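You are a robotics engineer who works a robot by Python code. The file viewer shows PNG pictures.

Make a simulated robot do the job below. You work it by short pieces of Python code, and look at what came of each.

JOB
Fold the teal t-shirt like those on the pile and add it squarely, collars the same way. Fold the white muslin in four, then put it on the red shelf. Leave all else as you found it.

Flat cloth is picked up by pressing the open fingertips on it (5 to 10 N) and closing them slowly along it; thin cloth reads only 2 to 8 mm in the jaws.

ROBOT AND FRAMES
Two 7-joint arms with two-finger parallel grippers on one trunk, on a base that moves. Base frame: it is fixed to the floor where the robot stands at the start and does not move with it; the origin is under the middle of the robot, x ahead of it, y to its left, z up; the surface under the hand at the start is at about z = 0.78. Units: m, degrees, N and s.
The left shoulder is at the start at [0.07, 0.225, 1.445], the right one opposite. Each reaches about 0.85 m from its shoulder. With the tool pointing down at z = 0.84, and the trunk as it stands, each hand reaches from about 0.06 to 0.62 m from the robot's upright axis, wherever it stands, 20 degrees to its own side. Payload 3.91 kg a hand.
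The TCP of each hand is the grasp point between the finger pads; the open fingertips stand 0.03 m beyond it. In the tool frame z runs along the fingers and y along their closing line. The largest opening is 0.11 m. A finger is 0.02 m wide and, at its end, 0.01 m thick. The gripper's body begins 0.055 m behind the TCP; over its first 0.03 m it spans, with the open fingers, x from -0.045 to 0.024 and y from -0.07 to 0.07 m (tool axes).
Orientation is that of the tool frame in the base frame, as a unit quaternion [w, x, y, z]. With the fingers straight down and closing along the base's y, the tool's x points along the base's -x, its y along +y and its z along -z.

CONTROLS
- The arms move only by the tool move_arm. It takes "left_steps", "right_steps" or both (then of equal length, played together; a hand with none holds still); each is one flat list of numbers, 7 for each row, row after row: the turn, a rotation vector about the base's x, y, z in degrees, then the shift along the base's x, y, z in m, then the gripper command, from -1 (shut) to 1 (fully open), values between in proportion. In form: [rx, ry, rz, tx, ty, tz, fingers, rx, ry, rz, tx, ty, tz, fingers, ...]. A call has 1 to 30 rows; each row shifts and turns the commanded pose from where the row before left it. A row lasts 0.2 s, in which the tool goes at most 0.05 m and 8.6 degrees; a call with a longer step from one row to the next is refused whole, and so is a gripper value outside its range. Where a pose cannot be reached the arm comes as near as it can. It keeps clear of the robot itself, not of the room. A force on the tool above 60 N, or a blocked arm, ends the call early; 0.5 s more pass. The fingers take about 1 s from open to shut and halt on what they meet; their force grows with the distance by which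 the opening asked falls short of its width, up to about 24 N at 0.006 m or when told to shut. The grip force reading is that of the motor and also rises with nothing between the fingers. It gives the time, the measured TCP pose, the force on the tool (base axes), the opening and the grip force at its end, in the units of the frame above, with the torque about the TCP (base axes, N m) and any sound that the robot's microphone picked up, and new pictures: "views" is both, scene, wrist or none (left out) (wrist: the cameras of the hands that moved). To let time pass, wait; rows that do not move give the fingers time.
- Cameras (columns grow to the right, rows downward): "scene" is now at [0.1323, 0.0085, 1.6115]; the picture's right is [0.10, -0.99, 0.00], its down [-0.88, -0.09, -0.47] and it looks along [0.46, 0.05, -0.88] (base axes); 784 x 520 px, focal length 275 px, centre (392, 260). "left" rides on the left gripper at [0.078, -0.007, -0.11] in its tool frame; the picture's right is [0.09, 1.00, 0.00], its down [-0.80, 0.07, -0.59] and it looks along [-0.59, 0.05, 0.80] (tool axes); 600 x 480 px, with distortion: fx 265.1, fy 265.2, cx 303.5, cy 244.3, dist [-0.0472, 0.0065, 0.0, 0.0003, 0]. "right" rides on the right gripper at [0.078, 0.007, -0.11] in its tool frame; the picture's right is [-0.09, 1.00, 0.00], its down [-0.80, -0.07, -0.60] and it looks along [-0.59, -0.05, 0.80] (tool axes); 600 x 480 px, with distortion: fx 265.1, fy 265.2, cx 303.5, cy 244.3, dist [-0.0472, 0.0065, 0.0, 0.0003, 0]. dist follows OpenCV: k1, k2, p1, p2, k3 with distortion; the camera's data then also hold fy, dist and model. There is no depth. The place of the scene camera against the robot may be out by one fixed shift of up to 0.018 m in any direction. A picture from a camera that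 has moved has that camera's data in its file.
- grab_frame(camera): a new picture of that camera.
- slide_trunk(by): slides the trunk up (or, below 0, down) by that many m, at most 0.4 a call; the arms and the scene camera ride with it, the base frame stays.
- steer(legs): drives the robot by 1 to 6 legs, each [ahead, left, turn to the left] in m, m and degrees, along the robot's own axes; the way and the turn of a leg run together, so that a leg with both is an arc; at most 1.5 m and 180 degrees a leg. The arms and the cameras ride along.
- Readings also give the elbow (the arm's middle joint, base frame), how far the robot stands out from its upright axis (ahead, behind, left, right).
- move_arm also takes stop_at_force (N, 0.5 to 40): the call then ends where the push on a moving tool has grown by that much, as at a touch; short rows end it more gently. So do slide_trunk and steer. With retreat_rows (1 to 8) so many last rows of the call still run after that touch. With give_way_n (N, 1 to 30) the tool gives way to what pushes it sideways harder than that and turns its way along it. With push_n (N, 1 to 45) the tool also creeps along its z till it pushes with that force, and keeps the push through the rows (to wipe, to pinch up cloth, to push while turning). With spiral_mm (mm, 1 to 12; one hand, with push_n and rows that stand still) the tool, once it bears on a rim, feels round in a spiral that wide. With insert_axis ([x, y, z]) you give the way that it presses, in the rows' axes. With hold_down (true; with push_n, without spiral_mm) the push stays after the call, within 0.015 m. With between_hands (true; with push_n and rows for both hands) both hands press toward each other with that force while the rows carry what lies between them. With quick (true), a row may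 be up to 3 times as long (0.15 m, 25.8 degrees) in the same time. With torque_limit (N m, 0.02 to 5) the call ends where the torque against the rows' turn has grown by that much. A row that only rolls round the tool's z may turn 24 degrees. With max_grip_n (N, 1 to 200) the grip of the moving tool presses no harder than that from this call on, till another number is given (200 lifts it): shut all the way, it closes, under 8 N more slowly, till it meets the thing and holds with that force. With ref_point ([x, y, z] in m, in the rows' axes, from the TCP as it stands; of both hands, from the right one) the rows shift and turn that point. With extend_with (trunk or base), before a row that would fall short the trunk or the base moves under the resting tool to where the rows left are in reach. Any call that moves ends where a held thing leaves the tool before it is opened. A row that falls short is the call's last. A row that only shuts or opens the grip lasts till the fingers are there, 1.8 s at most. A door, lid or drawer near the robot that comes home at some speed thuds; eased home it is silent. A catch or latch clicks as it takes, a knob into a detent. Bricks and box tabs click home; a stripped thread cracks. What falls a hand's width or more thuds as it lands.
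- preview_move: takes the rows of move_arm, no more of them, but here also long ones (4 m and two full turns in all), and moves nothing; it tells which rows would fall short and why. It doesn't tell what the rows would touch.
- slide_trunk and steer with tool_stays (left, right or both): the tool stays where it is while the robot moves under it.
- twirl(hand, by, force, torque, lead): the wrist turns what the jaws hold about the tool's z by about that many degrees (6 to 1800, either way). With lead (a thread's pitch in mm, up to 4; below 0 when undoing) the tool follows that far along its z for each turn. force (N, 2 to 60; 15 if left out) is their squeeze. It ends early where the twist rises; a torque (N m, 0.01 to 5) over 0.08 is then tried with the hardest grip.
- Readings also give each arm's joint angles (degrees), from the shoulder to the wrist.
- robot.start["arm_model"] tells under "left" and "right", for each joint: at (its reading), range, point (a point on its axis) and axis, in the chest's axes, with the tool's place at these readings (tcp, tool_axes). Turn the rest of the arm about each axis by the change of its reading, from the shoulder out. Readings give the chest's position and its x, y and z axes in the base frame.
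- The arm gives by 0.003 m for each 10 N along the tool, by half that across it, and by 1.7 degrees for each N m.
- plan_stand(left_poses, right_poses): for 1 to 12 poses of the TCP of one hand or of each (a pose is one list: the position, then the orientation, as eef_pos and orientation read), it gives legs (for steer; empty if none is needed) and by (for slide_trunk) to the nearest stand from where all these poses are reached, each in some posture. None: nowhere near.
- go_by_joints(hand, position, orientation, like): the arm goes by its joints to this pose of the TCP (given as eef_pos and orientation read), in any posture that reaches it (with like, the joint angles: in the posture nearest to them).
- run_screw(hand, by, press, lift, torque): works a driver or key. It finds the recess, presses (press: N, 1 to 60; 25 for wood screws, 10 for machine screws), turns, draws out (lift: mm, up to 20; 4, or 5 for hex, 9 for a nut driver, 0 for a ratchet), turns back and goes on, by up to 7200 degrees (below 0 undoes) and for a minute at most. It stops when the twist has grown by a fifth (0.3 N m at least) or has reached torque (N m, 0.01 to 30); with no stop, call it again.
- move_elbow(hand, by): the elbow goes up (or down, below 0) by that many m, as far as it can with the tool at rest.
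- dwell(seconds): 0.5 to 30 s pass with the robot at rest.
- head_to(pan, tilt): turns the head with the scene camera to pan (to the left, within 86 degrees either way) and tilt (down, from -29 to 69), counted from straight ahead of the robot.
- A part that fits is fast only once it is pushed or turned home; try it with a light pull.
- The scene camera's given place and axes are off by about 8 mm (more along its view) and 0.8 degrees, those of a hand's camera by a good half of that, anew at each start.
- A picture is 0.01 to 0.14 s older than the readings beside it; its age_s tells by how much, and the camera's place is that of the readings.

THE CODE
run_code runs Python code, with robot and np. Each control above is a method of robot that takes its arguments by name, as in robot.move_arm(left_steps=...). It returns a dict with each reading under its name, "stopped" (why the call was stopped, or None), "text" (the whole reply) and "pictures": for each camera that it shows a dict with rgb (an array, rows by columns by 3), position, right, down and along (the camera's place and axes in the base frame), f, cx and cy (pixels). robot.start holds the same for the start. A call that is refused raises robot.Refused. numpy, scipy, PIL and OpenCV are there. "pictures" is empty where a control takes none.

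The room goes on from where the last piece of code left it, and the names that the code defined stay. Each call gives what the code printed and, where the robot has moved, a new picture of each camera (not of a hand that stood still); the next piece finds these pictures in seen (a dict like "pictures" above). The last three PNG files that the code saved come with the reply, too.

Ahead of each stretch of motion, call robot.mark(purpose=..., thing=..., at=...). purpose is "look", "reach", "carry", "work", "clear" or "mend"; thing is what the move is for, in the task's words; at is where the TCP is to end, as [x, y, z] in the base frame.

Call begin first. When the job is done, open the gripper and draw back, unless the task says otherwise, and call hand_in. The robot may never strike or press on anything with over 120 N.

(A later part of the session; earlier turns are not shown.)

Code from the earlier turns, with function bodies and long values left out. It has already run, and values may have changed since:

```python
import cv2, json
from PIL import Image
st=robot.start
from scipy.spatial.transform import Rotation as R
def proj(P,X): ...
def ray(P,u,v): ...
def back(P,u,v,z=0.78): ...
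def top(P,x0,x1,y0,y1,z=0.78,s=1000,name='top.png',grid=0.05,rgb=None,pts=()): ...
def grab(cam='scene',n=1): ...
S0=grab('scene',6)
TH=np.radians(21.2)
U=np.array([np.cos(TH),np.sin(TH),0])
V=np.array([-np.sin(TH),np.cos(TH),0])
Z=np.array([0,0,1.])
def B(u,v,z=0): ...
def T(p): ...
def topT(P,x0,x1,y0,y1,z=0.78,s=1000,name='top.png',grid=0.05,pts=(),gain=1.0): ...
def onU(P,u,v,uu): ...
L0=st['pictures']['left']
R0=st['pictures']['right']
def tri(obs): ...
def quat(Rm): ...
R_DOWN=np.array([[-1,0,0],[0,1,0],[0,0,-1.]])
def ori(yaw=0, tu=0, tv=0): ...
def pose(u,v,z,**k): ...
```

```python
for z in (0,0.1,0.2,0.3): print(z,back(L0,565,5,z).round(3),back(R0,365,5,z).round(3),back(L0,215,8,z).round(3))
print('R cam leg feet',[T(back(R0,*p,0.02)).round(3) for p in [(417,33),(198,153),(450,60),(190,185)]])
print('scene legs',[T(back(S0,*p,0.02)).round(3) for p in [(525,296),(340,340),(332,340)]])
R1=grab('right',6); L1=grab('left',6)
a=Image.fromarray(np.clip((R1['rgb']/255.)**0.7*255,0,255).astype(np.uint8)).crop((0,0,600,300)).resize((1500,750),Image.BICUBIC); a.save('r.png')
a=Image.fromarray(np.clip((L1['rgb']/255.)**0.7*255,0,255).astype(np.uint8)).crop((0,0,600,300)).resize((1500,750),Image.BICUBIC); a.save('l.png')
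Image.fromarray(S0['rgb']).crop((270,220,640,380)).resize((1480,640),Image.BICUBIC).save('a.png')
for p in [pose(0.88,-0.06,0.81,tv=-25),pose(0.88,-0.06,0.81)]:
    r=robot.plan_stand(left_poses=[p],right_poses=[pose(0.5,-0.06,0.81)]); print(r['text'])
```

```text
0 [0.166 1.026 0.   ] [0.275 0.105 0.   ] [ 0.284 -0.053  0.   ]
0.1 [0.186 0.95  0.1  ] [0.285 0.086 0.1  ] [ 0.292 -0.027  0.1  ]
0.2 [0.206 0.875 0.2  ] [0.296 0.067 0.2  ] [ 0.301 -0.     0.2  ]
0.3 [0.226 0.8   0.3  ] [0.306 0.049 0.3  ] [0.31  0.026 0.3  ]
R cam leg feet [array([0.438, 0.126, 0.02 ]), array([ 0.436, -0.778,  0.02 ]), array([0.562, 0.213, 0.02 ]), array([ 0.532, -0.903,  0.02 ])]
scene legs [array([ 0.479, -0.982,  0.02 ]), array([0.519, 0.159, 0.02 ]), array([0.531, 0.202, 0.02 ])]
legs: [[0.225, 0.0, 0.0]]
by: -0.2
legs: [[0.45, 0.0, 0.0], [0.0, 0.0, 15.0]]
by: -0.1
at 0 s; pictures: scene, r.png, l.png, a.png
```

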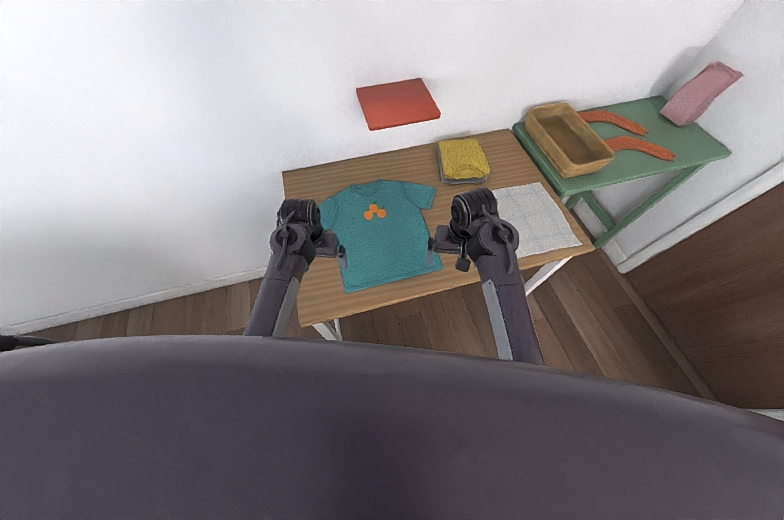

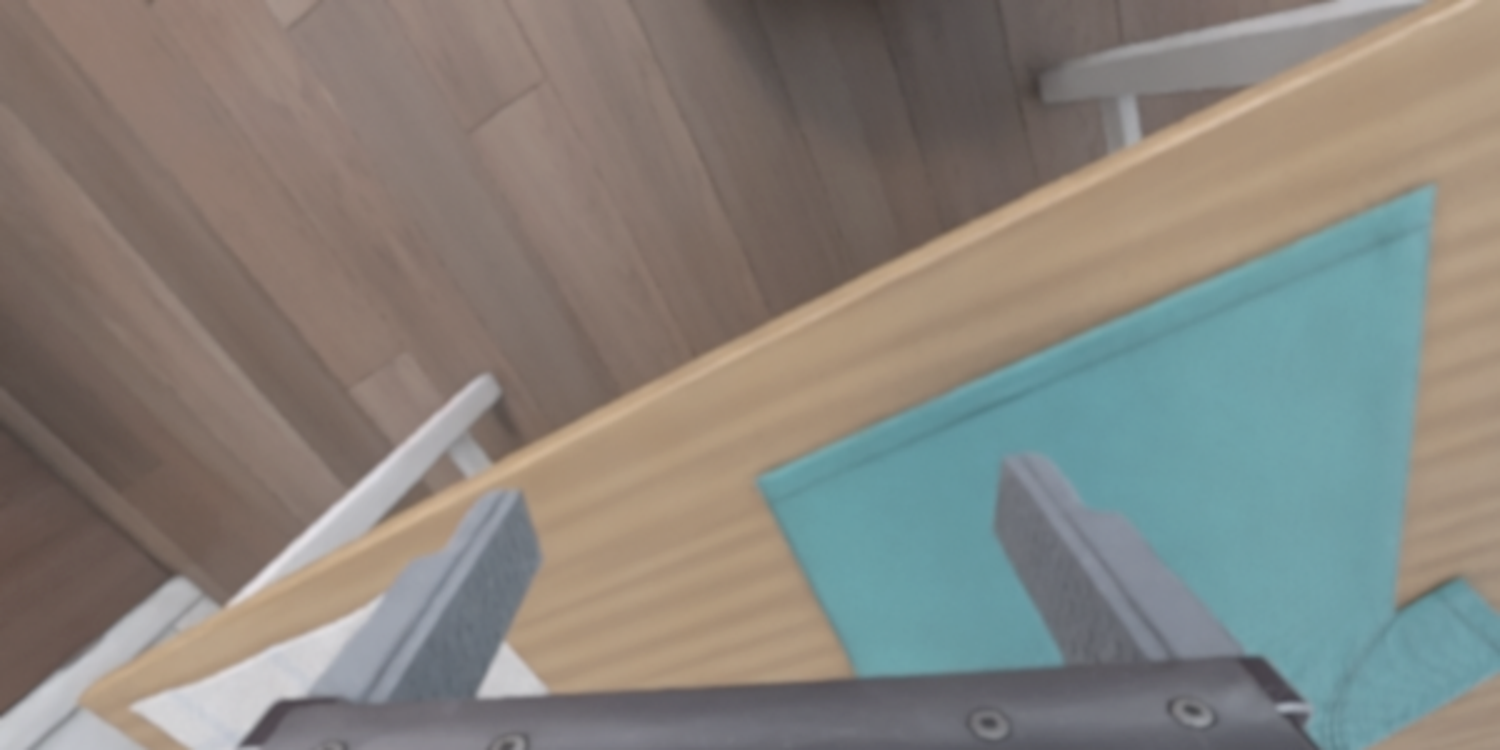

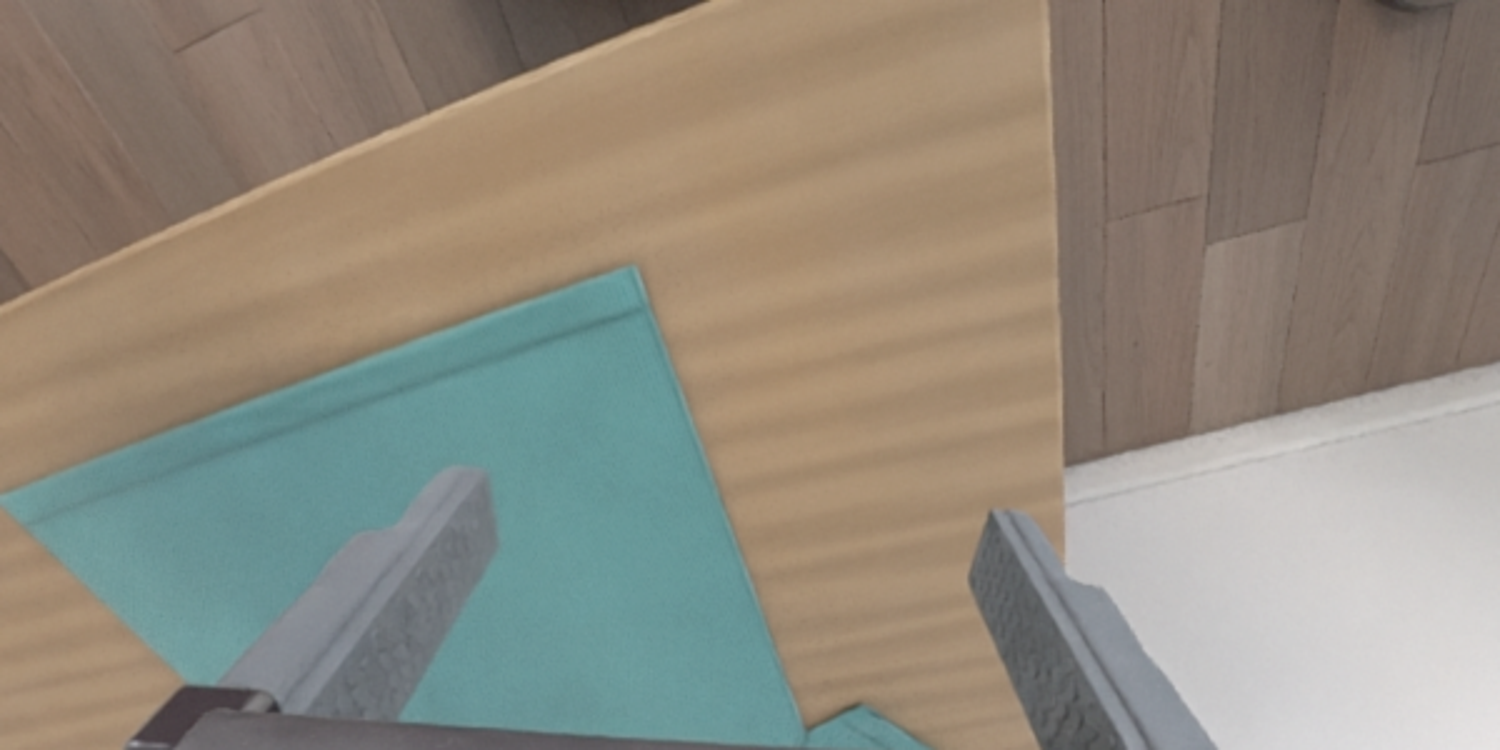

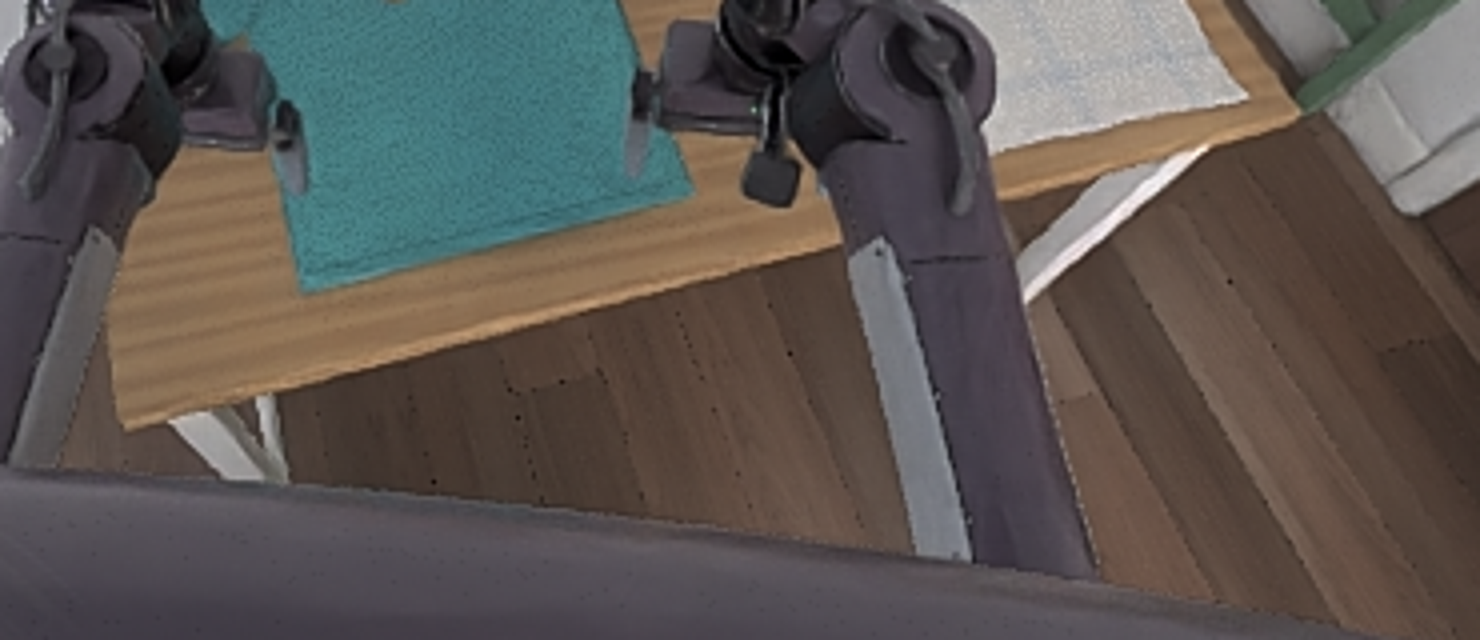

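```python
from scipy.optimize import least_squares
AM=st['arm_model']
def rod(a,t):
    K=np.array([[0,-a[2],a[1]],[a[2],0,-a[0]],[-a[1],a[0],0]]); return np.eye(3)+np.sin(t)*K+(1-np.cos(t))*K@K
def fk(h,q):
    m=AM[h]; Rm=np.eye(3); t=np.zeros(3); pts=[]
    for i in range(7):
        p=np.array(m['point'][i]); a=np.array(m['axis'][i]); a=a/np.linalg.norm(a)
        pts.append(Rm@p+t)
        Ri=rod(a,np.radians(q[i]-m['at'][i])); t=Rm@(p-Ri@p)+t; Rm=Rm@Ri
    return Rm@np.array(m['tcp'])+t, Rm@np.array(m['tool_axes']).T, pts
def ik(h,pos,Rm,stand,q0=None):
    u0,v0,hd,zc=stand
    C=rod(Z,TH+np.radians(hd)); c=B(u0,v0,zc)
    p=C.T@(np.array(pos)-c); Rt=C.T@Rm
    rg=np.array(AM[h]['range']); 
    if q0 is None: q0=np.array([10,20,0,90,0,-80,0.])
    ref=np.array([20,20,0,80,0,-60,0.]); w=np.array([.2,1,.5,.2,1,.5,.05])*2e-5
    def res(q):
        x,Rx,_=fk(h,q); return np.r_[x-p,0.2*R.from_matrix(Rx@Rt.T).as_rotvec(),w*(q-ref)]
    s=least_squares(res,np.clip(q0,rg[:,0]+4,rg[:,1]-4),bounds=(rg[:,0]+3,rg[:,1]-3),max_nfev=60)
    x,Rx,pts=fk(h,s.x)
    return s.x,np.linalg.norm(s.fun[:6]),[T(C@a+c) for a in (pts[1],pts[3],pts[4],pts[5],x)]
def segd(a,b,c,d):
    t=np.linspace(0,1,12)[:,None]; A=a+(b-a)*t; Cc=c+(d-c)*t; return np.linalg.norm(A[:,None]-Cc[None],axis=2).min()
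def clear2(l,r): return min(segd(l[i],l[i+1],r[j],r[j+1]) for i in range(4) for j in range(4))
def ori2(yaw=0,lx=0,tu=0,tv=0):
    # lx: lean about the closing axis (fingers toward the tool's -x); then yaw; then leans about table u, v
    return (R.from_rotvec(V*np.radians(tv))*R.from_rotvec(U*np.radians(tu))*R.from_rotvec(Z*np.radians(yaw))*R.from_rotvec(-V*np.radians(lx))*R.from_rotvec(Z*TH)).as_matrix()@R_DOWN
def tipTCP(u,v,z,Rm): return B(u,v,z)-0.03*Rm[:,2]
def test(seq,stand):
    q={'left':None,'right':None}
    for name,l,r in seq:
        out=[];pp={}
        for h,a in (('left',l),('right',r)):
            Rm=ori2(*a[3:]); q[h],e,pp[h]=ik(h,tipTCP(*a[:3],Rm),Rm,stand,q[h]); out.append('%s e%.3f %s el%s'%(h[0],e,q[h].round().astype(int),pp[h][1].round(2)))
        print(name,*out,'clr %.2f'%clear2(pp['left'],pp['right']))
seq=[('pinch',(0.872,-0.234,0.78,0,30),(0.487,-0.234,0.78,0,0)),
('mid',(0.78,-0.08,0.97,45,30,0,-15),(0.51,-0.35,0.97,45,0,0,-15)),
('top',(0.82,0.05,1.14,90,30,0,-45),(0.82,-0.335,1.14,90,0,0,-45)),
('lay',(0.62,0.05,0.95,90,30,0,-40),(0.62,-0.335,0.95,90,0,0,-40)),
('end',(0.47,0.05,0.79,90,30,0,-35),(0.47,-0.335,0.79,90,0,0,-35)),
('B',(0.78,-0.03,0.78,90,0),(0.69,-0.335,0.78,90,0)),
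('Bend',(0.48,-0.03,0.80,90,0,0,-35),(0.55,-0.335,0.80,90,0,0,-35))]
for stand in [(0.17,-0.22,0,1.22),(0.17,-0.2,-10,1.27),(0.18,-0.22,-5,1.27)]:
    print(stand); test(seq,stand)
```

```text
(0.17, -0.22, 0, 1.22)
pinch l e0.000 [ 45  -8 -37  43  -5 -60  43] el[ 0.46 -0.05  1.02] r e0.000 [  -6    5  -40  114    0 -106   40] el[ 0.22 -0.46  0.92] clr 0.14
mid l e0.000 [  38   19  -43  100   -4 -102   87] el[0.43 0.09 1.  ] r e0.051 [  -7   10  -23  141    0 -112  -19] el[ 0.22 -0.49  0.92] clr 0.26
top l e0.000 [  51   26  -30  100   -4 -107  121] el[0.46 0.12 1.06] r e0.000 [  44    1  -18  102    2 -101  -74] el[ 0.46 -0.44  1.02] clr 0.28
lay l e0.000 [   8   46  -29  134  -16 -106  153] el[0.28 0.21 1.01] r e0.000 [  3  27 -31 137  -5 -92 -45] el[ 0.27 -0.57  0.95] clr 0.28
end l e0.009 [  69   50 -144  131   44 -101  169] el[0.42 0.23 1.13] r e0.000 [  63   47 -124  135  -13  -82   35] el[ 0.42 -0.65  1.11] clr 0.27
B l e0.000 [ 34  -2  -3  62   0 -96  94] el[ 0.42 -0.01  0.98] r e0.000 [  81   22 -104   74  -71   -3   52] el[ 0.52 -0.54  1.17] clr 0.31
Bend l e0.000 [-53  10 -16 140  24 -49  82] el[0.01 0.05 1.03] r e0.000 [ 26  53 -76 129  -8 -75   0] el[ 0.33 -0.67  1.05] clr 0.31
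(0.17, -0.2, -10, 1.27)
pinch l e0.000 [ 39   0 -34  46  -1 -57  44] el[ 0.47 -0.04  1.05] r e0.000 [ -4   3 -44 103  -1 -98  35] el[ 0.19 -0.44  0.97] clr 0.16
mid l e0.000 [  29   29  -39  104   -5 -100   95] el[0.44 0.12 1.04] r e0.007 [  -6    9  -29  138    0 -112  -25] el[ 0.17 -0.47  0.97] clr 0.27
top l e0.000 [  36   36  -21  109   -7 -107  129] el[0.46 0.15 1.08] r e0.000 [ 41  -6 -23  94  -1 -91 -74] el[ 0.41 -0.43  1.06] clr 0.28
lay l e0.000 [  -5   57  -28  135  -14 -102  169] el[0.32 0.25 1.1 ] r e0.000 [  7  26 -41 127  -3 -82 -48] el[ 0.22 -0.56  1.  ] clr 0.28
end l e0.015 [  58   47 -144  122   58 -102  169] el[0.48 0.19 1.14] r e0.000 [-11  38 -65 122  49 -55 -76] el[ 0.13 -0.59  1.02] clr 0.27
B l e0.000 [ 25   2   5  66   0 -92  95] el[ 0.42 -0.    1.01] r e0.000 [ 23  -9 -19  67  -2 -92 -77] el[ 0.34 -0.41  1.01] clr 0.31
Bend l e0.000 [-59   6 -12 133  23 -38  89] el[0.04 0.08 1.1 ] r e0.000 [ -8  28 -51 116  31 -61 -74] el[ 0.15 -0.55  1.  ] clr 0.31
(0.18, -0.22, -5, 1.27)
pinch l e0.000 [ 39  -3 -36  45  -2 -56  42] el[ 0.46 -0.05  1.05] r e0.000 [ -6   5 -44 106  -1 -98  41] el[ 0.21 -0.46  0.97] clr 0.15
mid l e0.000 [ 31  27 -42 104  -5 -98  93] el[0.43 0.11 1.04] r e0.008 [  -9   13  -29  141    0 -112  -18] el[ 0.19 -0.51  0.98] clr 0.27
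top l e0.000 [  39   33  -25  108   -6 -105  127] el[0.45 0.14 1.08] r e0.000 [ 39  -1 -23 101   0 -94 -71] el[ 0.43 -0.45  1.05] clr 0.28
lay l e0.000 [  -1   56  -29  134  -18 -100  169] el[0.3  0.24 1.09] r e0.000 [  8  33 -44 131  -5 -84 -36] el[ 0.26 -0.61  1.02] clr 0.28
end l e0.015 [  59   48 -144  122   53  -99  169] el[0.45 0.2  1.15] r e0.000 [  68   33 -136  125   -6  -77   39] el[ 0.45 -0.62  1.16] clr 0.27
B l e0.000 [ 27   1   2  64  -1 -91  94] el[ 0.42 -0.01  1.01] r e0.000 [ 59  13 -75  58 -79 -29  32] el[ 0.48 -0.52  1.12] clr 0.31
Bend l e0.000 [-58   9 -11 133  18 -39  91] el[0.03 0.06 1.1 ] r e0.000 [ 30  47 -90 119  15 -70 -18] el[ 0.32 -0.66  1.08] clr 0.31
at 0 s; pictures: none, as the robot has not moved
```

```python
def line(cu,cv,psi,z,lean,hl=0.1925,lxl=30,lxr=0):
    c,s=np.cos(np.radians(psi)),np.sin(np.radians(psi))
    return (cu+hl*c,cv+hl*s,z,psi,lxl,0,-lean),(cu-hl*c,cv-hl*s,z,psi,lxr,0,-lean)
for lxr in (0,15):
  seq=[('pinch',)+line(0.68,-0.234,0,0.78,0,lxr=lxr),('up',)+line(0.65,-0.22,8,0.88,0,lxr=lxr),('up2',)+line(0.68,-0.19,30,0.98,8,lxr=lxr),('mid',)+line(0.74,-0.16,55,1.07,25,lxr=lxr),('top',)+line(0.83,-0.14,90,1.13,42,lxr=lxr),
  ('lay',)+line(0.66,-0.14,90,0.96,33,lxr=lxr),('end',)+line(0.495,-0.14,90,0.79,25,lxr=lxr),
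  ('B',(0.78,-0.03,0.78,90,0),(0.70,-0.335,0.78,90,0)),('Bend',(0.5,-0.03,0.80,90,0,0,-25),(0.57,-0.335,0.80,90,0,0,-25))]
  for stand in [(0.15,-0.23,-3,1.29)]:
    print(stand); test(seq,stand)
```

```text
(0.15, -0.23, -3, 1.29)
pinch l e0.001 [ 56 -15 -31   7   0 -38  36] el[ 0.47 -0.11  1.14] r e0.000 [ -3   2 -41  98  -1 -95  39] el[ 0.2  -0.46  0.99] clr 0.14
up l e0.000 [ 37   1 -33  63  -3 -72  45] el[ 0.42 -0.02  1.06] r e0.000 [  -4    4  -43  117    1 -111   31] el[ 0.2  -0.47  0.99] clr 0.17
up2 l e0.000 [ 39  13 -34  79  -1 -85  63] el[0.43 0.04 1.07] r e0.026 [  -1    6  -36  129    0 -112    3] el[ 0.22 -0.48  0.99] clr 0.25
mid l e0.000 [ 43  26 -35  90  -2 -90  90] el[0.43 0.1  1.1 ] r e0.012 [  18    2  -28  123    0 -112  -29] el[ 0.31 -0.47  1.01] clr 0.27
top l e0.000 [ 44  30 -30  95  -3 -99 124] el[0.43 0.12 1.11] r e0.000 [ 42  -2 -21  90  -1 -90 -70] el[ 0.42 -0.45  1.08] clr 0.28
lay l e0.000 [ 10  42 -28 119  -9 -99 143] el[0.29 0.18 1.07] r e0.000 [ 10  13 -32 116  -2 -88 -57] el[ 0.27 -0.52  1.  ] clr 0.28
end l e0.000 [ 14  59 -74 117   5 -89 169] el[0.29 0.24 1.13] r e0.000 [  2  39 -61 117   8 -72 -33] el[ 0.22 -0.63  1.05] clr 0.28
B l e0.000 [ 37   1   1  45  -3 -83  94] el[ 0.43 -0.01  1.06] r e0.000 [ 26  -7 -15  62  -3 -88 -74] el[ 0.35 -0.42  1.03] clr 0.31
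Bend l e0.000 [-38  20  -9 125   1 -61 114] el[0.07 0.1  1.05] r e0.000 [ -2  24 -42 109   2 -73 -48] el[ 0.2  -0.57  1.01] clr 0.31
(0.15, -0.23, -3, 1.29)
pinch l e0.001 [ 56 -15 -31   7   0 -38  36] el[ 0.47 -0.11  1.14] r e0.000 [  4  18 -59 105  -2 -84  60] el[ 0.23 -0.53  1.  ] clr 0.18
up l e0.000 [ 37   1 -33  63  -3 -72  45] el[ 0.42 -0.02  1.06] r e0.000 [ -2  19 -53 124  -5 -97  49] el[ 0.2  -0.54  1.  ] clr 0.20
up2 l e0.000 [ 39  13 -34  79  -1 -85  63] el[0.43 0.04 1.07] r e0.000 [  -5   11  -36  135    0 -104    5] el[ 0.19 -0.5   0.99] clr 0.26
mid l e0.000 [ 43  26 -35  90  -2 -90  90] el[0.43 0.1  1.1 ] r e0.000 [   8   -3  -21  129    7 -102  -45] el[ 0.26 -0.44  1.  ] clr 0.28
top l e0.000 [ 44  30 -30  95  -3 -99 124] el[0.43 0.12 1.11] r e0.000 [ 37 -17  -1  92  -1 -88 -92] el[ 0.4  -0.38  1.07] clr 0.31
lay l e0.000 [ 10  42 -28 119  -9 -99 143] el[0.29 0.18 1.07] r e0.000 [ -3 -14  -8 118   0 -83 -94] el[ 0.21 -0.38  1.  ] clr 0.31
end l e0.000 [ 14  59 -74 117   5 -89 169] el[0.29 0.24 1.13] r e0.000 [-29  14 -16 118 -19 -57 -55] el[ 0.08 -0.52  1.03] clr 0.31
B l e0.000 [ 37   1   1  45  -3 -83  94] el[ 0.43 -0.01  1.06] r e0.000 [ 26  -7 -15  62  -3 -88 -74] el[ 0.35 -0.42  1.03] clr 0.31
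Bend l e0.000 [-38  20  -9 125   1 -61 114] el[0.07 0.1  1.05] r e0.000 [ -2  24 -42 109   2 -73 -48] el[ 0.2  -0.57  1.01] clr 0.31
at 0 s; pictures: none, as the robot has not moved
```

```python
last=dict(st)
def upd(r,show=True):
    global last
    last.update({k:v for k,v in r.items() if k!='pictures'})
    if show:
        print('t',r.get('t'),'stopped',r['stopped'])
        for h in ('left','right'):
            print(h,'tip(T)',tip(h).round(4),'F',last[h+'_force'],'w',last[h+'_grip_width'],'ff',last[h+'_finger_force'],'q',last[h+'_joint angles'])
        x,y,a=last['robot x, y, heading']; print('stand',T([x,y,0])[:2].round(3),round(a-21.2,1),'chest z',last['chest position'][2])
    return r
def curR(h):
    q=last[h+'_orientation']; return R.from_quat([q[1],q[2],q[3],q[0]]).as_matrix()
def tip(h): return T(np.array(last[h+'_eef_pos'])+0.03*curR(h)[:,2])
def leg_to(u,v,hd):
    x,y,a=last['robot x, y, heading']; d=B(u,v)-np.array([x,y,0]); th=np.radians(hd+21.2-a)
    l=rod(Z,-(np.radians(a)+th/2))@d
    if abs(th)>1e-4: l=l*(th/2)/np.sin(th/2)
    return [float(l[0]),float(l[1]),float(np.degrees(th))]
robot.mark(purpose='reach',thing='teal t-shirt',at=list(B(0.86,-0.234,0.81)))
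lg=leg_to(0.17,-0.24,-5); print(lg)
r=upd(robot.steer(legs=[lg])); print(r['text'])
```

```text
[0.21857465901431253, -0.19761684405820512, 15.9]
t 2.6 stopped None
left tip(T) [ 0.641  -0.0519  0.9204] F [1.0, -1.1, -1.3] w 0.11 ff 0.0 q [0.3, 0.2, 0.2, 92.4, 4.7, -92.6, -4.9]
right tip(T) [ 0.6184 -0.3956  0.9731] F [-0.5, -0.5, -1.1] w 0.11 ff 0.0 q [5.5, -4.0, -11.4, 94.2, -15.3, -100.7, 26.8]
stand [ 0.166 -0.24 ] -5.7 chest z 1.4448
t: 2.6
left_eef_pos: [0.6164, 0.1834, 0.9504]
left_orientation: [0.0, -0.137, 0.991, 0.0]
left_force: [1.0, -1.1, -1.3]
left_torque: [0.04, 0.34, 0.06]
left_grip_width: 0.11
left_finger_force: 0.0
left_joint angles: [0.3, 0.2, 0.2, 92.4, 4.7, -92.6, -4.9]
left_elbow: [0.268, 0.078, 1.145]
right_eef_pos: [0.7197, -0.1452, 1.0031]
right_orientation: [-0.001, -0.137, 0.991, 0.0]
right_force: [-0.5, -0.5, -1.1]
right_torque: [0.18, -0.07, -0.23]
right_grip_width: 0.11
right_finger_force: 0.0
right_joint angles: [5.5, -4.0, -11.4, 94.2, -15.3, -100.7, 26.8]
right_elbow: [0.409, -0.326, 1.149]
trunk travel left (down, up): [-0.94, 0.0]
robot x, y, heading: [0.241, -0.1635, 15.5]
stands out: [0.52, 0.26, 0.3, 0.28]
chest position: [0.246, -0.1636, 1.4448]
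chest axes: [[0.9625, 0.2713, -0.0037], [-0.2714, 0.9625, 0.0], [0.0035, 0.001, 1.0]]
head pan, tilt: [5.8, 62.0]
at 3 s; pictures: scene, right, left
```

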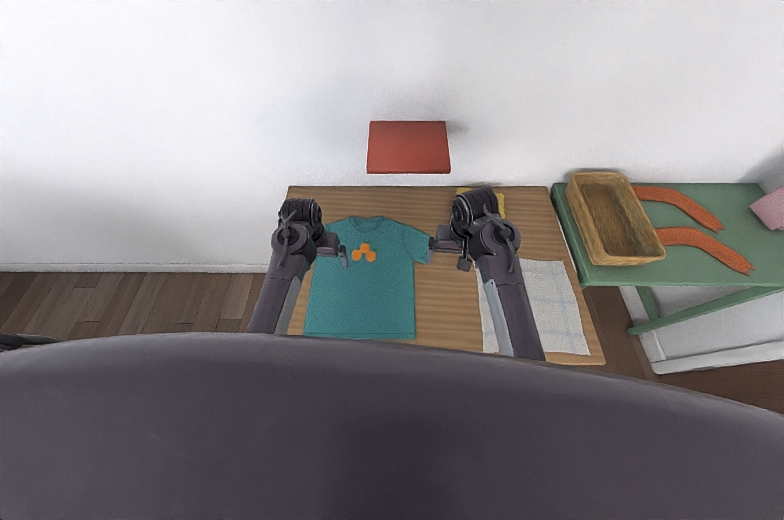

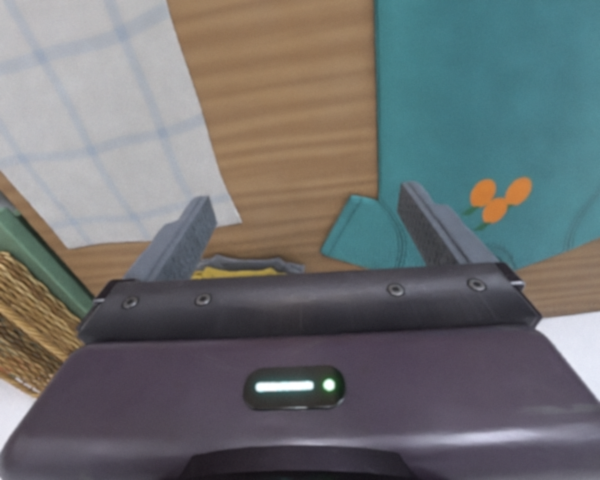

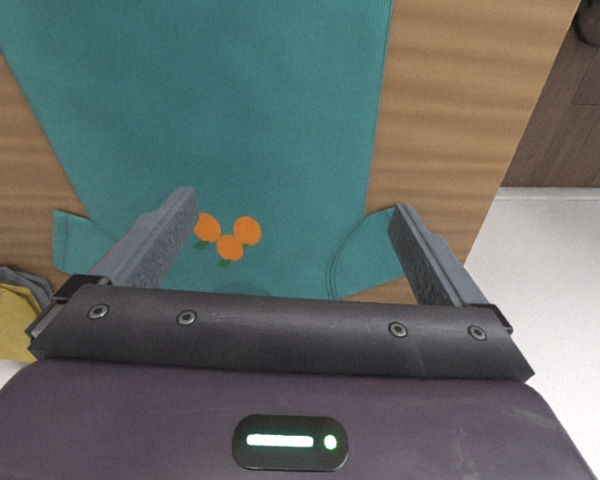

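```python
S1=grab('scene',4); L2=grab('left',3); R2=grab('right',3)
topT(S1,0.35,1.2,-0.95,0.25,s=1200);
a=topT(L2,0.4,1.0,-0.6,0.25,s=1200,name=None); b=topT(R2,0.4,1.0,-0.85,0.2,s=1200,name='r.png'); Image.fromarray(a).save('l.png')
for n,o in dict(sBL=[(S0,356.3,88.3),(S1,370,121)],sBR=[(S0,421,78),(S1,445,121)],sFL=[(S0,369,127),(S1,367,170)],sFR=[(S0,440.5,114),(S1,450.5,170)],tBL=[(S0,282.5,171.5),(S1,288.5,186)],tBR=[(S0,509,128.5),(S1,546,187)]).items(): print(n,T(tri(o)).round(3))
for n,o in dict(o1=[(L2,247,230),(R2,519,190)],o2=[(L2,230,247),(R2,495,210)],slv=[(L2,53,209),(R2,353,194)]).items(): print(n,T(tri(o)).round(4))
```

```text
sBL [ 1.067 -0.173  1.064]
sBR [ 1.073 -0.405  1.061]
sFL [ 0.873 -0.172  1.055]
sFR [ 0.868 -0.402  1.061]
tBL [1.061 0.169 0.786]
tBR [ 1.071 -0.857  0.776]
o1 [ 0.7399 -0.121   0.7907]
o2 [ 0.7667 -0.1467  0.79  ]
slv [ 0.7036 -0.345   0.7965]
at 3 s; pictures: top.png, r.png, l.png
```

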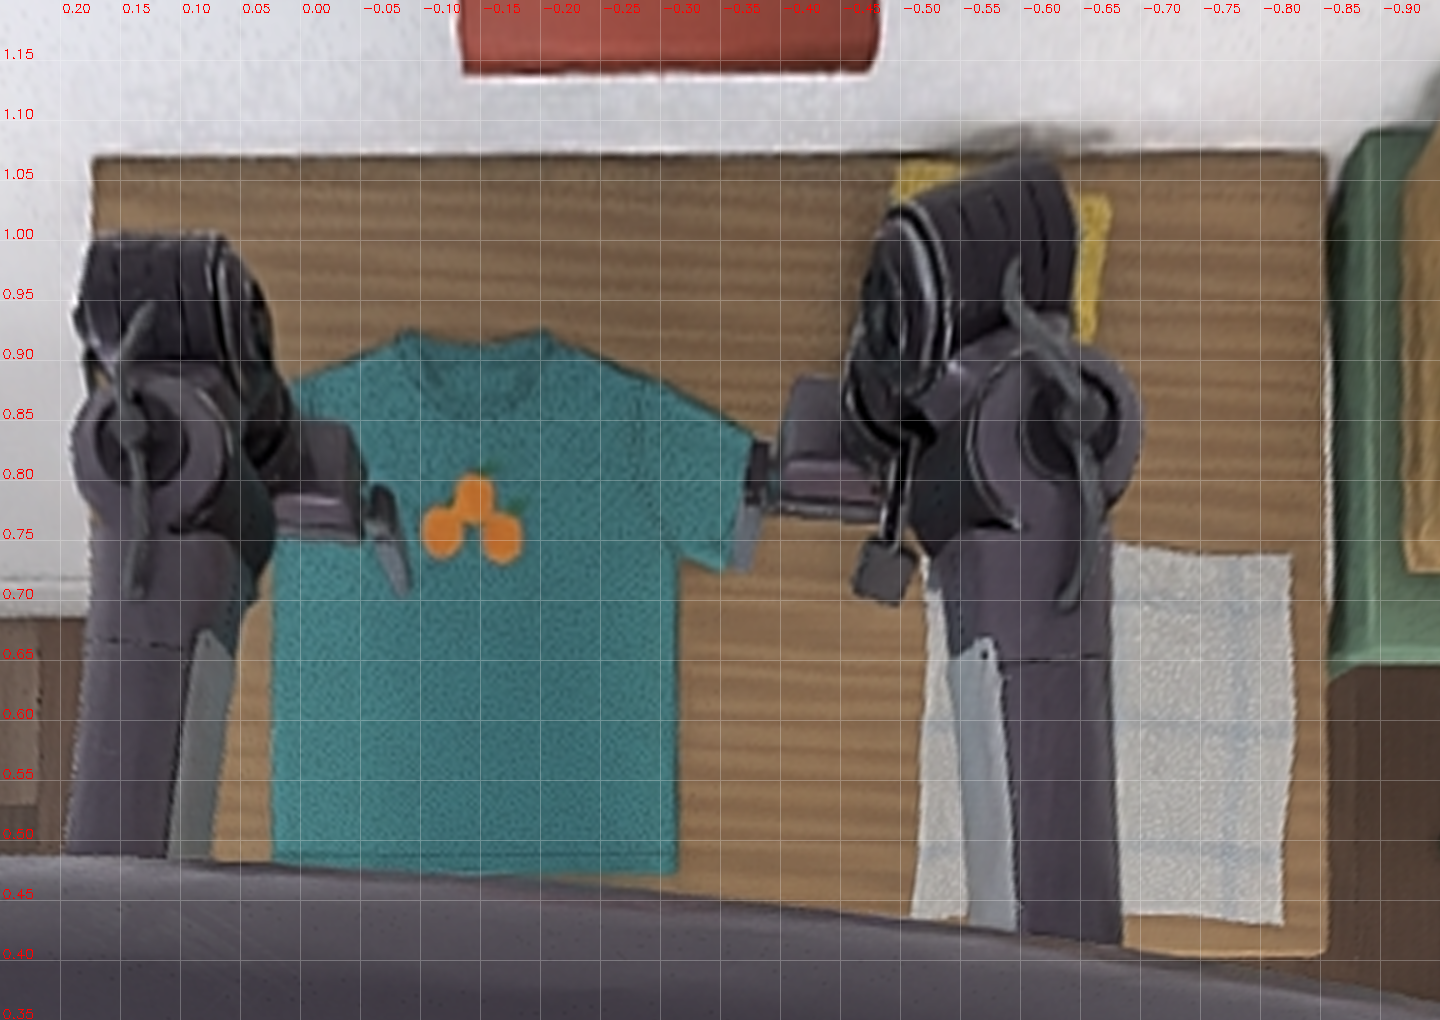

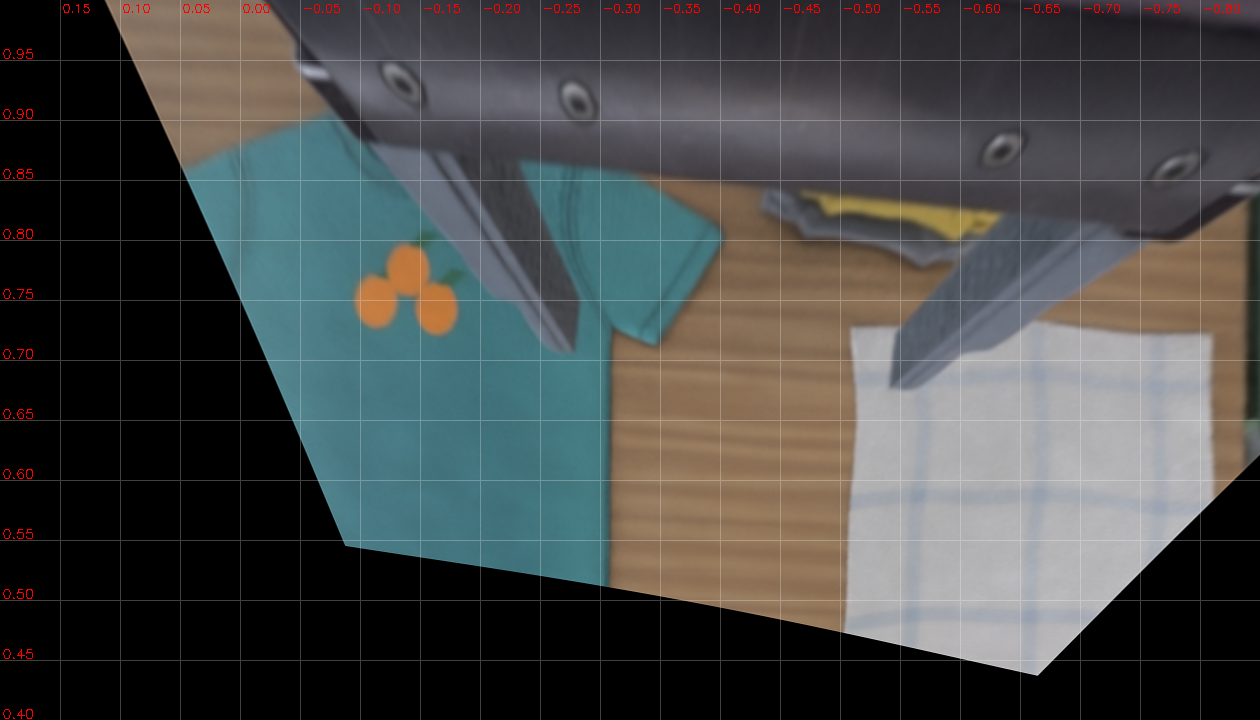

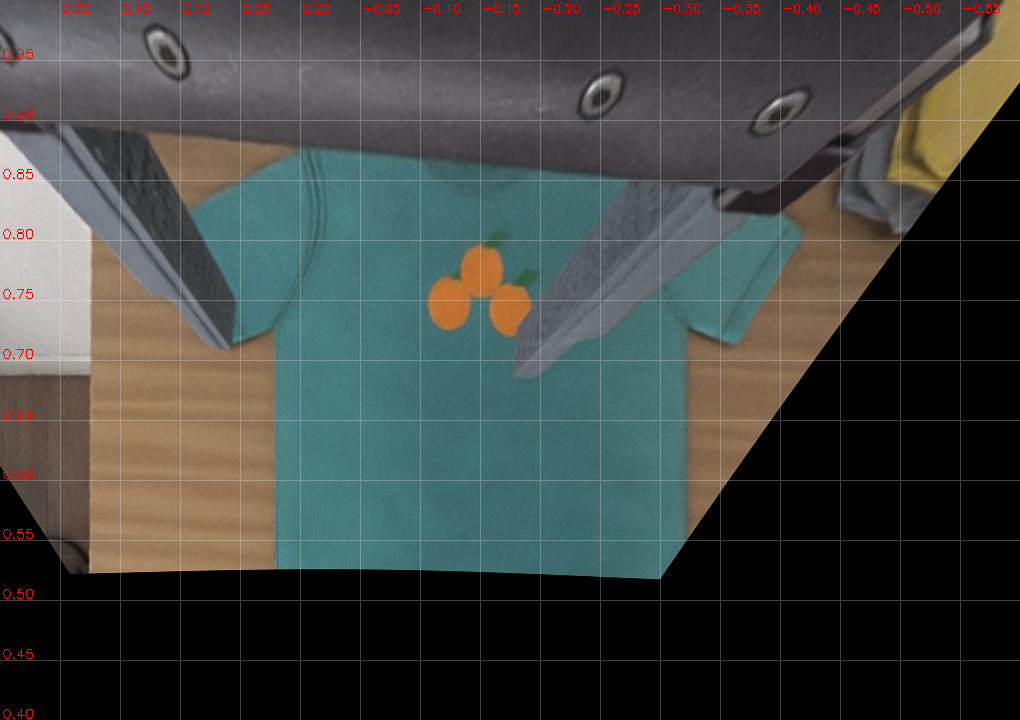

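```python
from scipy.interpolate import PchipInterpolator
from scipy.spatial.transform import RotationSpline, Slerp
def G(w): return float(np.clip(w/0.055-1,-1,1))
gcmd={'left':0.11,'right':0.11}
def W(u,v,z,yaw=0,lx=0,tu=0,tv=0,w=None): return dict(p=np.array([u,v,z],float),R=ori2(yaw,lx,tu,tv),w=w)
def rows_for(h,wps,ns,ease=True,start=None):
    # wps: fingertip waypoints in table axes; ns: rows for each stretch
    s0=start or dict(p=tip(h),R=curR(h),w=gcmd[h])
    ps=[s0['p']]+[w['p'] for w in wps]; Rs=[s0['R']]+[w['R'] for w in wps]; ws=[s0['w']]
    for w in wps: ws.append(ws[-1] if w['w'] is None else w['w'])
    t=np.r_[0,np.cumsum(ns)].astype(float); N=int(t[-1]); tt=np.arange(N+1.)
    if ease and N>=4:
        sp=np.ones(N); sp[0]=sp[-1]=0.45; 
        if N>=8: sp[1]=sp[-2]=0.85
        tt=np.r_[0,np.cumsum(sp)]*N/sp.sum(); tt[-1]=N
    P_=PchipInterpolator(t,np.array(ps))(tt); RR=Slerp(t,R.from_matrix(np.array(Rs)))(tt); ww=np.interp(tt,t,ws)
    tcp=np.array([B(*p)-0.03*Rm[:,2] for p,Rm in zip(P_,RR.as_matrix())])
    rows=[]
    for i in range(N):
        rows.append(list(np.degrees((RR[i+1]*RR[i].inv()).as_rotvec()))+list(tcp[i+1]-tcp[i])+[G(ww[i+1])])
    return np.array(rows),ws[-1],tcp[-1]
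def go(left=None,right=None,ns=None,purpose=None,thing=None,preview=False,ease=True,**kw):
    a={}; wl={}; at=None
    for h,w in (('left',left),('right',right)):
        if w:
            rows,wl[h],e=rows_for(h,w,ns,ease); a[h+'_steps']=[float(x) for x in rows.ravel()]; at=e
            print(h,'rows',len(rows),'max step %.3f m %.1f deg'%(np.linalg.norm(rows[:,3:6],axis=1).max(),np.linalg.norm(rows[:,:3],axis=1).max()))
    if preview:
        r=robot.preview_move(**a); print(r['text']); return r
    if purpose: robot.mark(purpose=purpose,thing=thing,at=[float(x) for x in at])
    r=robot.move_arm(**a,**kw); gcmd.update(wl); return upd(r)
r=upd(robot.slide_trunk(by=-0.155,tool_stays='left'))
Lw=[W(0.80,-0.19,0.87,0,27,w=0.06),W(0.862,-0.234,0.815,0,35,w=0.05)]
Rw=[W(0.52,-0.29,0.835,0,10,w=0.06),W(0.487,-0.234,0.815,0,15,w=0.05)]
go(Lw,Rw,[7,4],preview=True);
```

```text
t 3.4 stopped None
left tip(T) [ 0.6403 -0.0514  0.9208] F [0.6, 1.3, 0.5] w 0.11 ff 0.1 q [0.3, 0.3, 0.4, 93.9, 3.5, -94.0, -3.9]
right tip(T) [ 0.6176 -0.3952  0.9643] F [-0.1, -0.7, -0.7] w 0.11 ff 0.1 q [5.5, -4.1, -11.1, 94.2, -16.2, -100.7, 27.4]
stand [ 0.165 -0.24 ] -5.7 chest z 1.4356
left rows 11 max step 0.037 m 4.5 deg
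right rows 11 max step 0.037 m 1.9 deg
left hand would fall short: row 10, 11 (row 10: the arm is stretched; short by 0.014 m and 1.0 degrees; the last pose is in reach with the trunk moved by -0.15 m; with extend_with the robot looks for a place from which the rows are in reach)
at 3 s; pictures: scene, right
```

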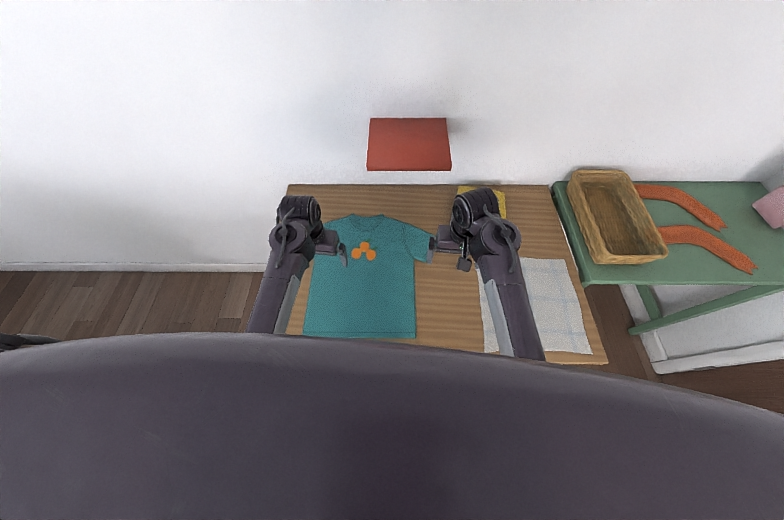

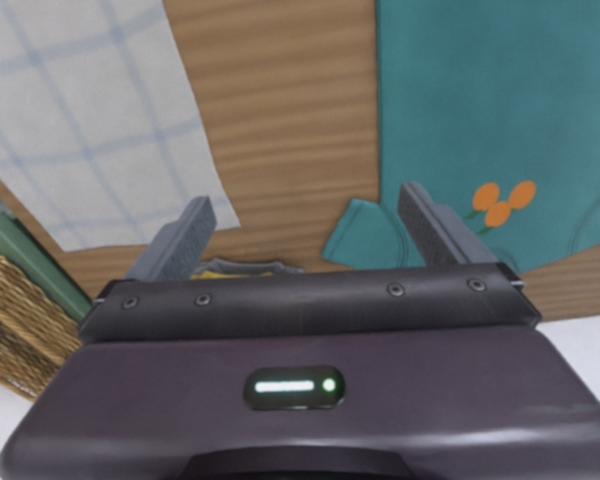

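```python
print(r['text'])
```

```text
t: 3.4
left_eef_pos: [0.6156, 0.1836, 0.9508]
left_orientation: [0.0, -0.137, 0.991, 0.0]
left_force: [0.6, 1.3, 0.5]
left_torque: [-0.04, 0.17, 0.09]
left_grip_width: 0.11
left_finger_force: 0.1
left_joint angles: [0.3, 0.3, 0.4, 93.9, 3.5, -94.0, -3.9]
left_elbow: [0.267, 0.078, 1.136]
left hand out of reach, approached as far as the arm can: row 1
right_eef_pos: [0.7188, -0.1451, 0.9943]
right_orientation: [-0.001, -0.137, 0.991, 0.0]
right_force: [-0.1, -0.7, -0.7]
right_torque: [0.05, -0.07, 0.0]
right_grip_width: 0.11
right_finger_force: 0.1
right_joint angles: [5.5, -4.1, -11.1, 94.2, -16.2, -100.7, 27.4]
right_elbow: [0.409, -0.325, 1.14]
trunk travel left (down, up): [-0.931, 0.009]
robot x, y, heading: [0.2409, -0.1635, 15.5]
stands out: [0.52, 0.26, 0.3, 0.28]
chest position: [0.2448, -0.1633, 1.4356]
chest axes: [[0.9625, 0.2714, -0.003], [-0.2714, 0.9625, -0.0005], [0.0028, 0.0013, 1.0]]
head pan, tilt: [5.8, 62.0]
at 3 s; pictures: none, as the robot has not moved
```

```python
Lw=[W(0.80,-0.21,0.975,0,35,w=0.05)]
Rw=[W(0.50,-0.245,0.975,0,18,w=0.05)]
go(Lw,Rw,[9],preview=True);
```

```text
left rows 9 max step 0.029 m 4.7 deg
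right rows 9 max step 0.026 m 2.5 deg
every row is in reach
at 3 s; pictures: scene
```

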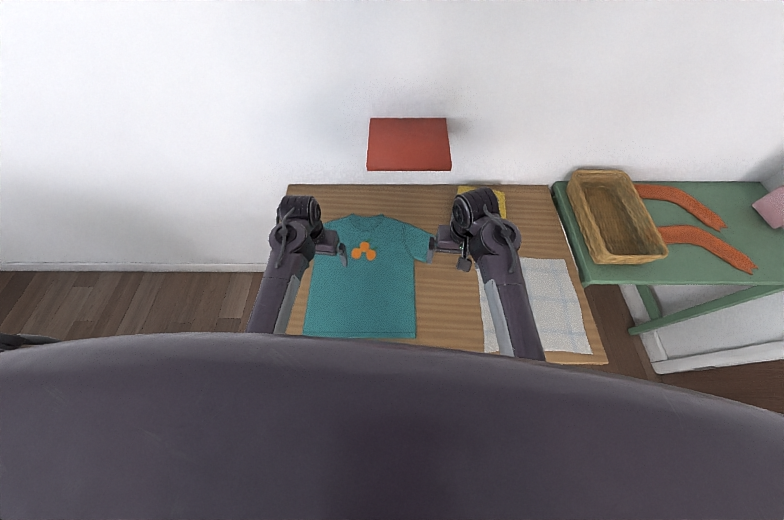

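```python
go(Lw,Rw,[9],'reach','teal t-shirt')
L3=grab('left',2); R3=grab('right',2)
r=upd(robot.slide_trunk(by=-0.14))
L4=grab('left',2); R4=grab('right',2)
topT(L3,0.7,1.1,-0.6,0.1,z=0.787,s=1600,name='l.png'); topT(R4,0.38,0.65,-0.4,-0.05,z=0.787,s=2500,name='r.png'); topT(L4,0.72,0.98,-0.42,-0.05,z=0.787,s=2500,name='l2.png');
```

```text
left rows 9 max step 0.029 m 4.7 deg
right rows 9 max step 0.026 m 2.5 deg
t 5.6 stopped None
left tip(T) [ 0.8002 -0.2105  0.9747] F [-0.3, -0.4, 0.3] w 0.0498 ff 0.0 q [17.4, 2.3, -30.6, 78.7, 21.4, -62.4, 15.5]
right tip(T) [ 0.5012 -0.2455  0.9744] F [0.7, -0.8, -0.9] w 0.05 ff 0.0 q [8.1, 19.2, -62.9, 112.7, -6.6, -89.7, 66.2]
stand [ 0.165 -0.24 ] -5.7 chest z 1.4357
t 7.8 stopped None
left tip(T) [ 0.8002 -0.2103  0.8354] F [1.6, 0.0, -0.4] w 0.0498 ff 0.0 q [17.3, 1.6, -30.0, 78.5, 22.2, -62.1, 13.9]
right tip(T) [ 0.5001 -0.2451  0.8357] F [-0.3, -0.1, -0.4] w 0.05 ff 0.2 q [7.6, 18.9, -61.7, 112.8, -10.2, -89.8, 68.6]
stand [ 0.165 -0.24 ] -5.7 chest z 1.2961
at 8 s; pictures: scene, right, left, l.png, r.png, l2.png
```

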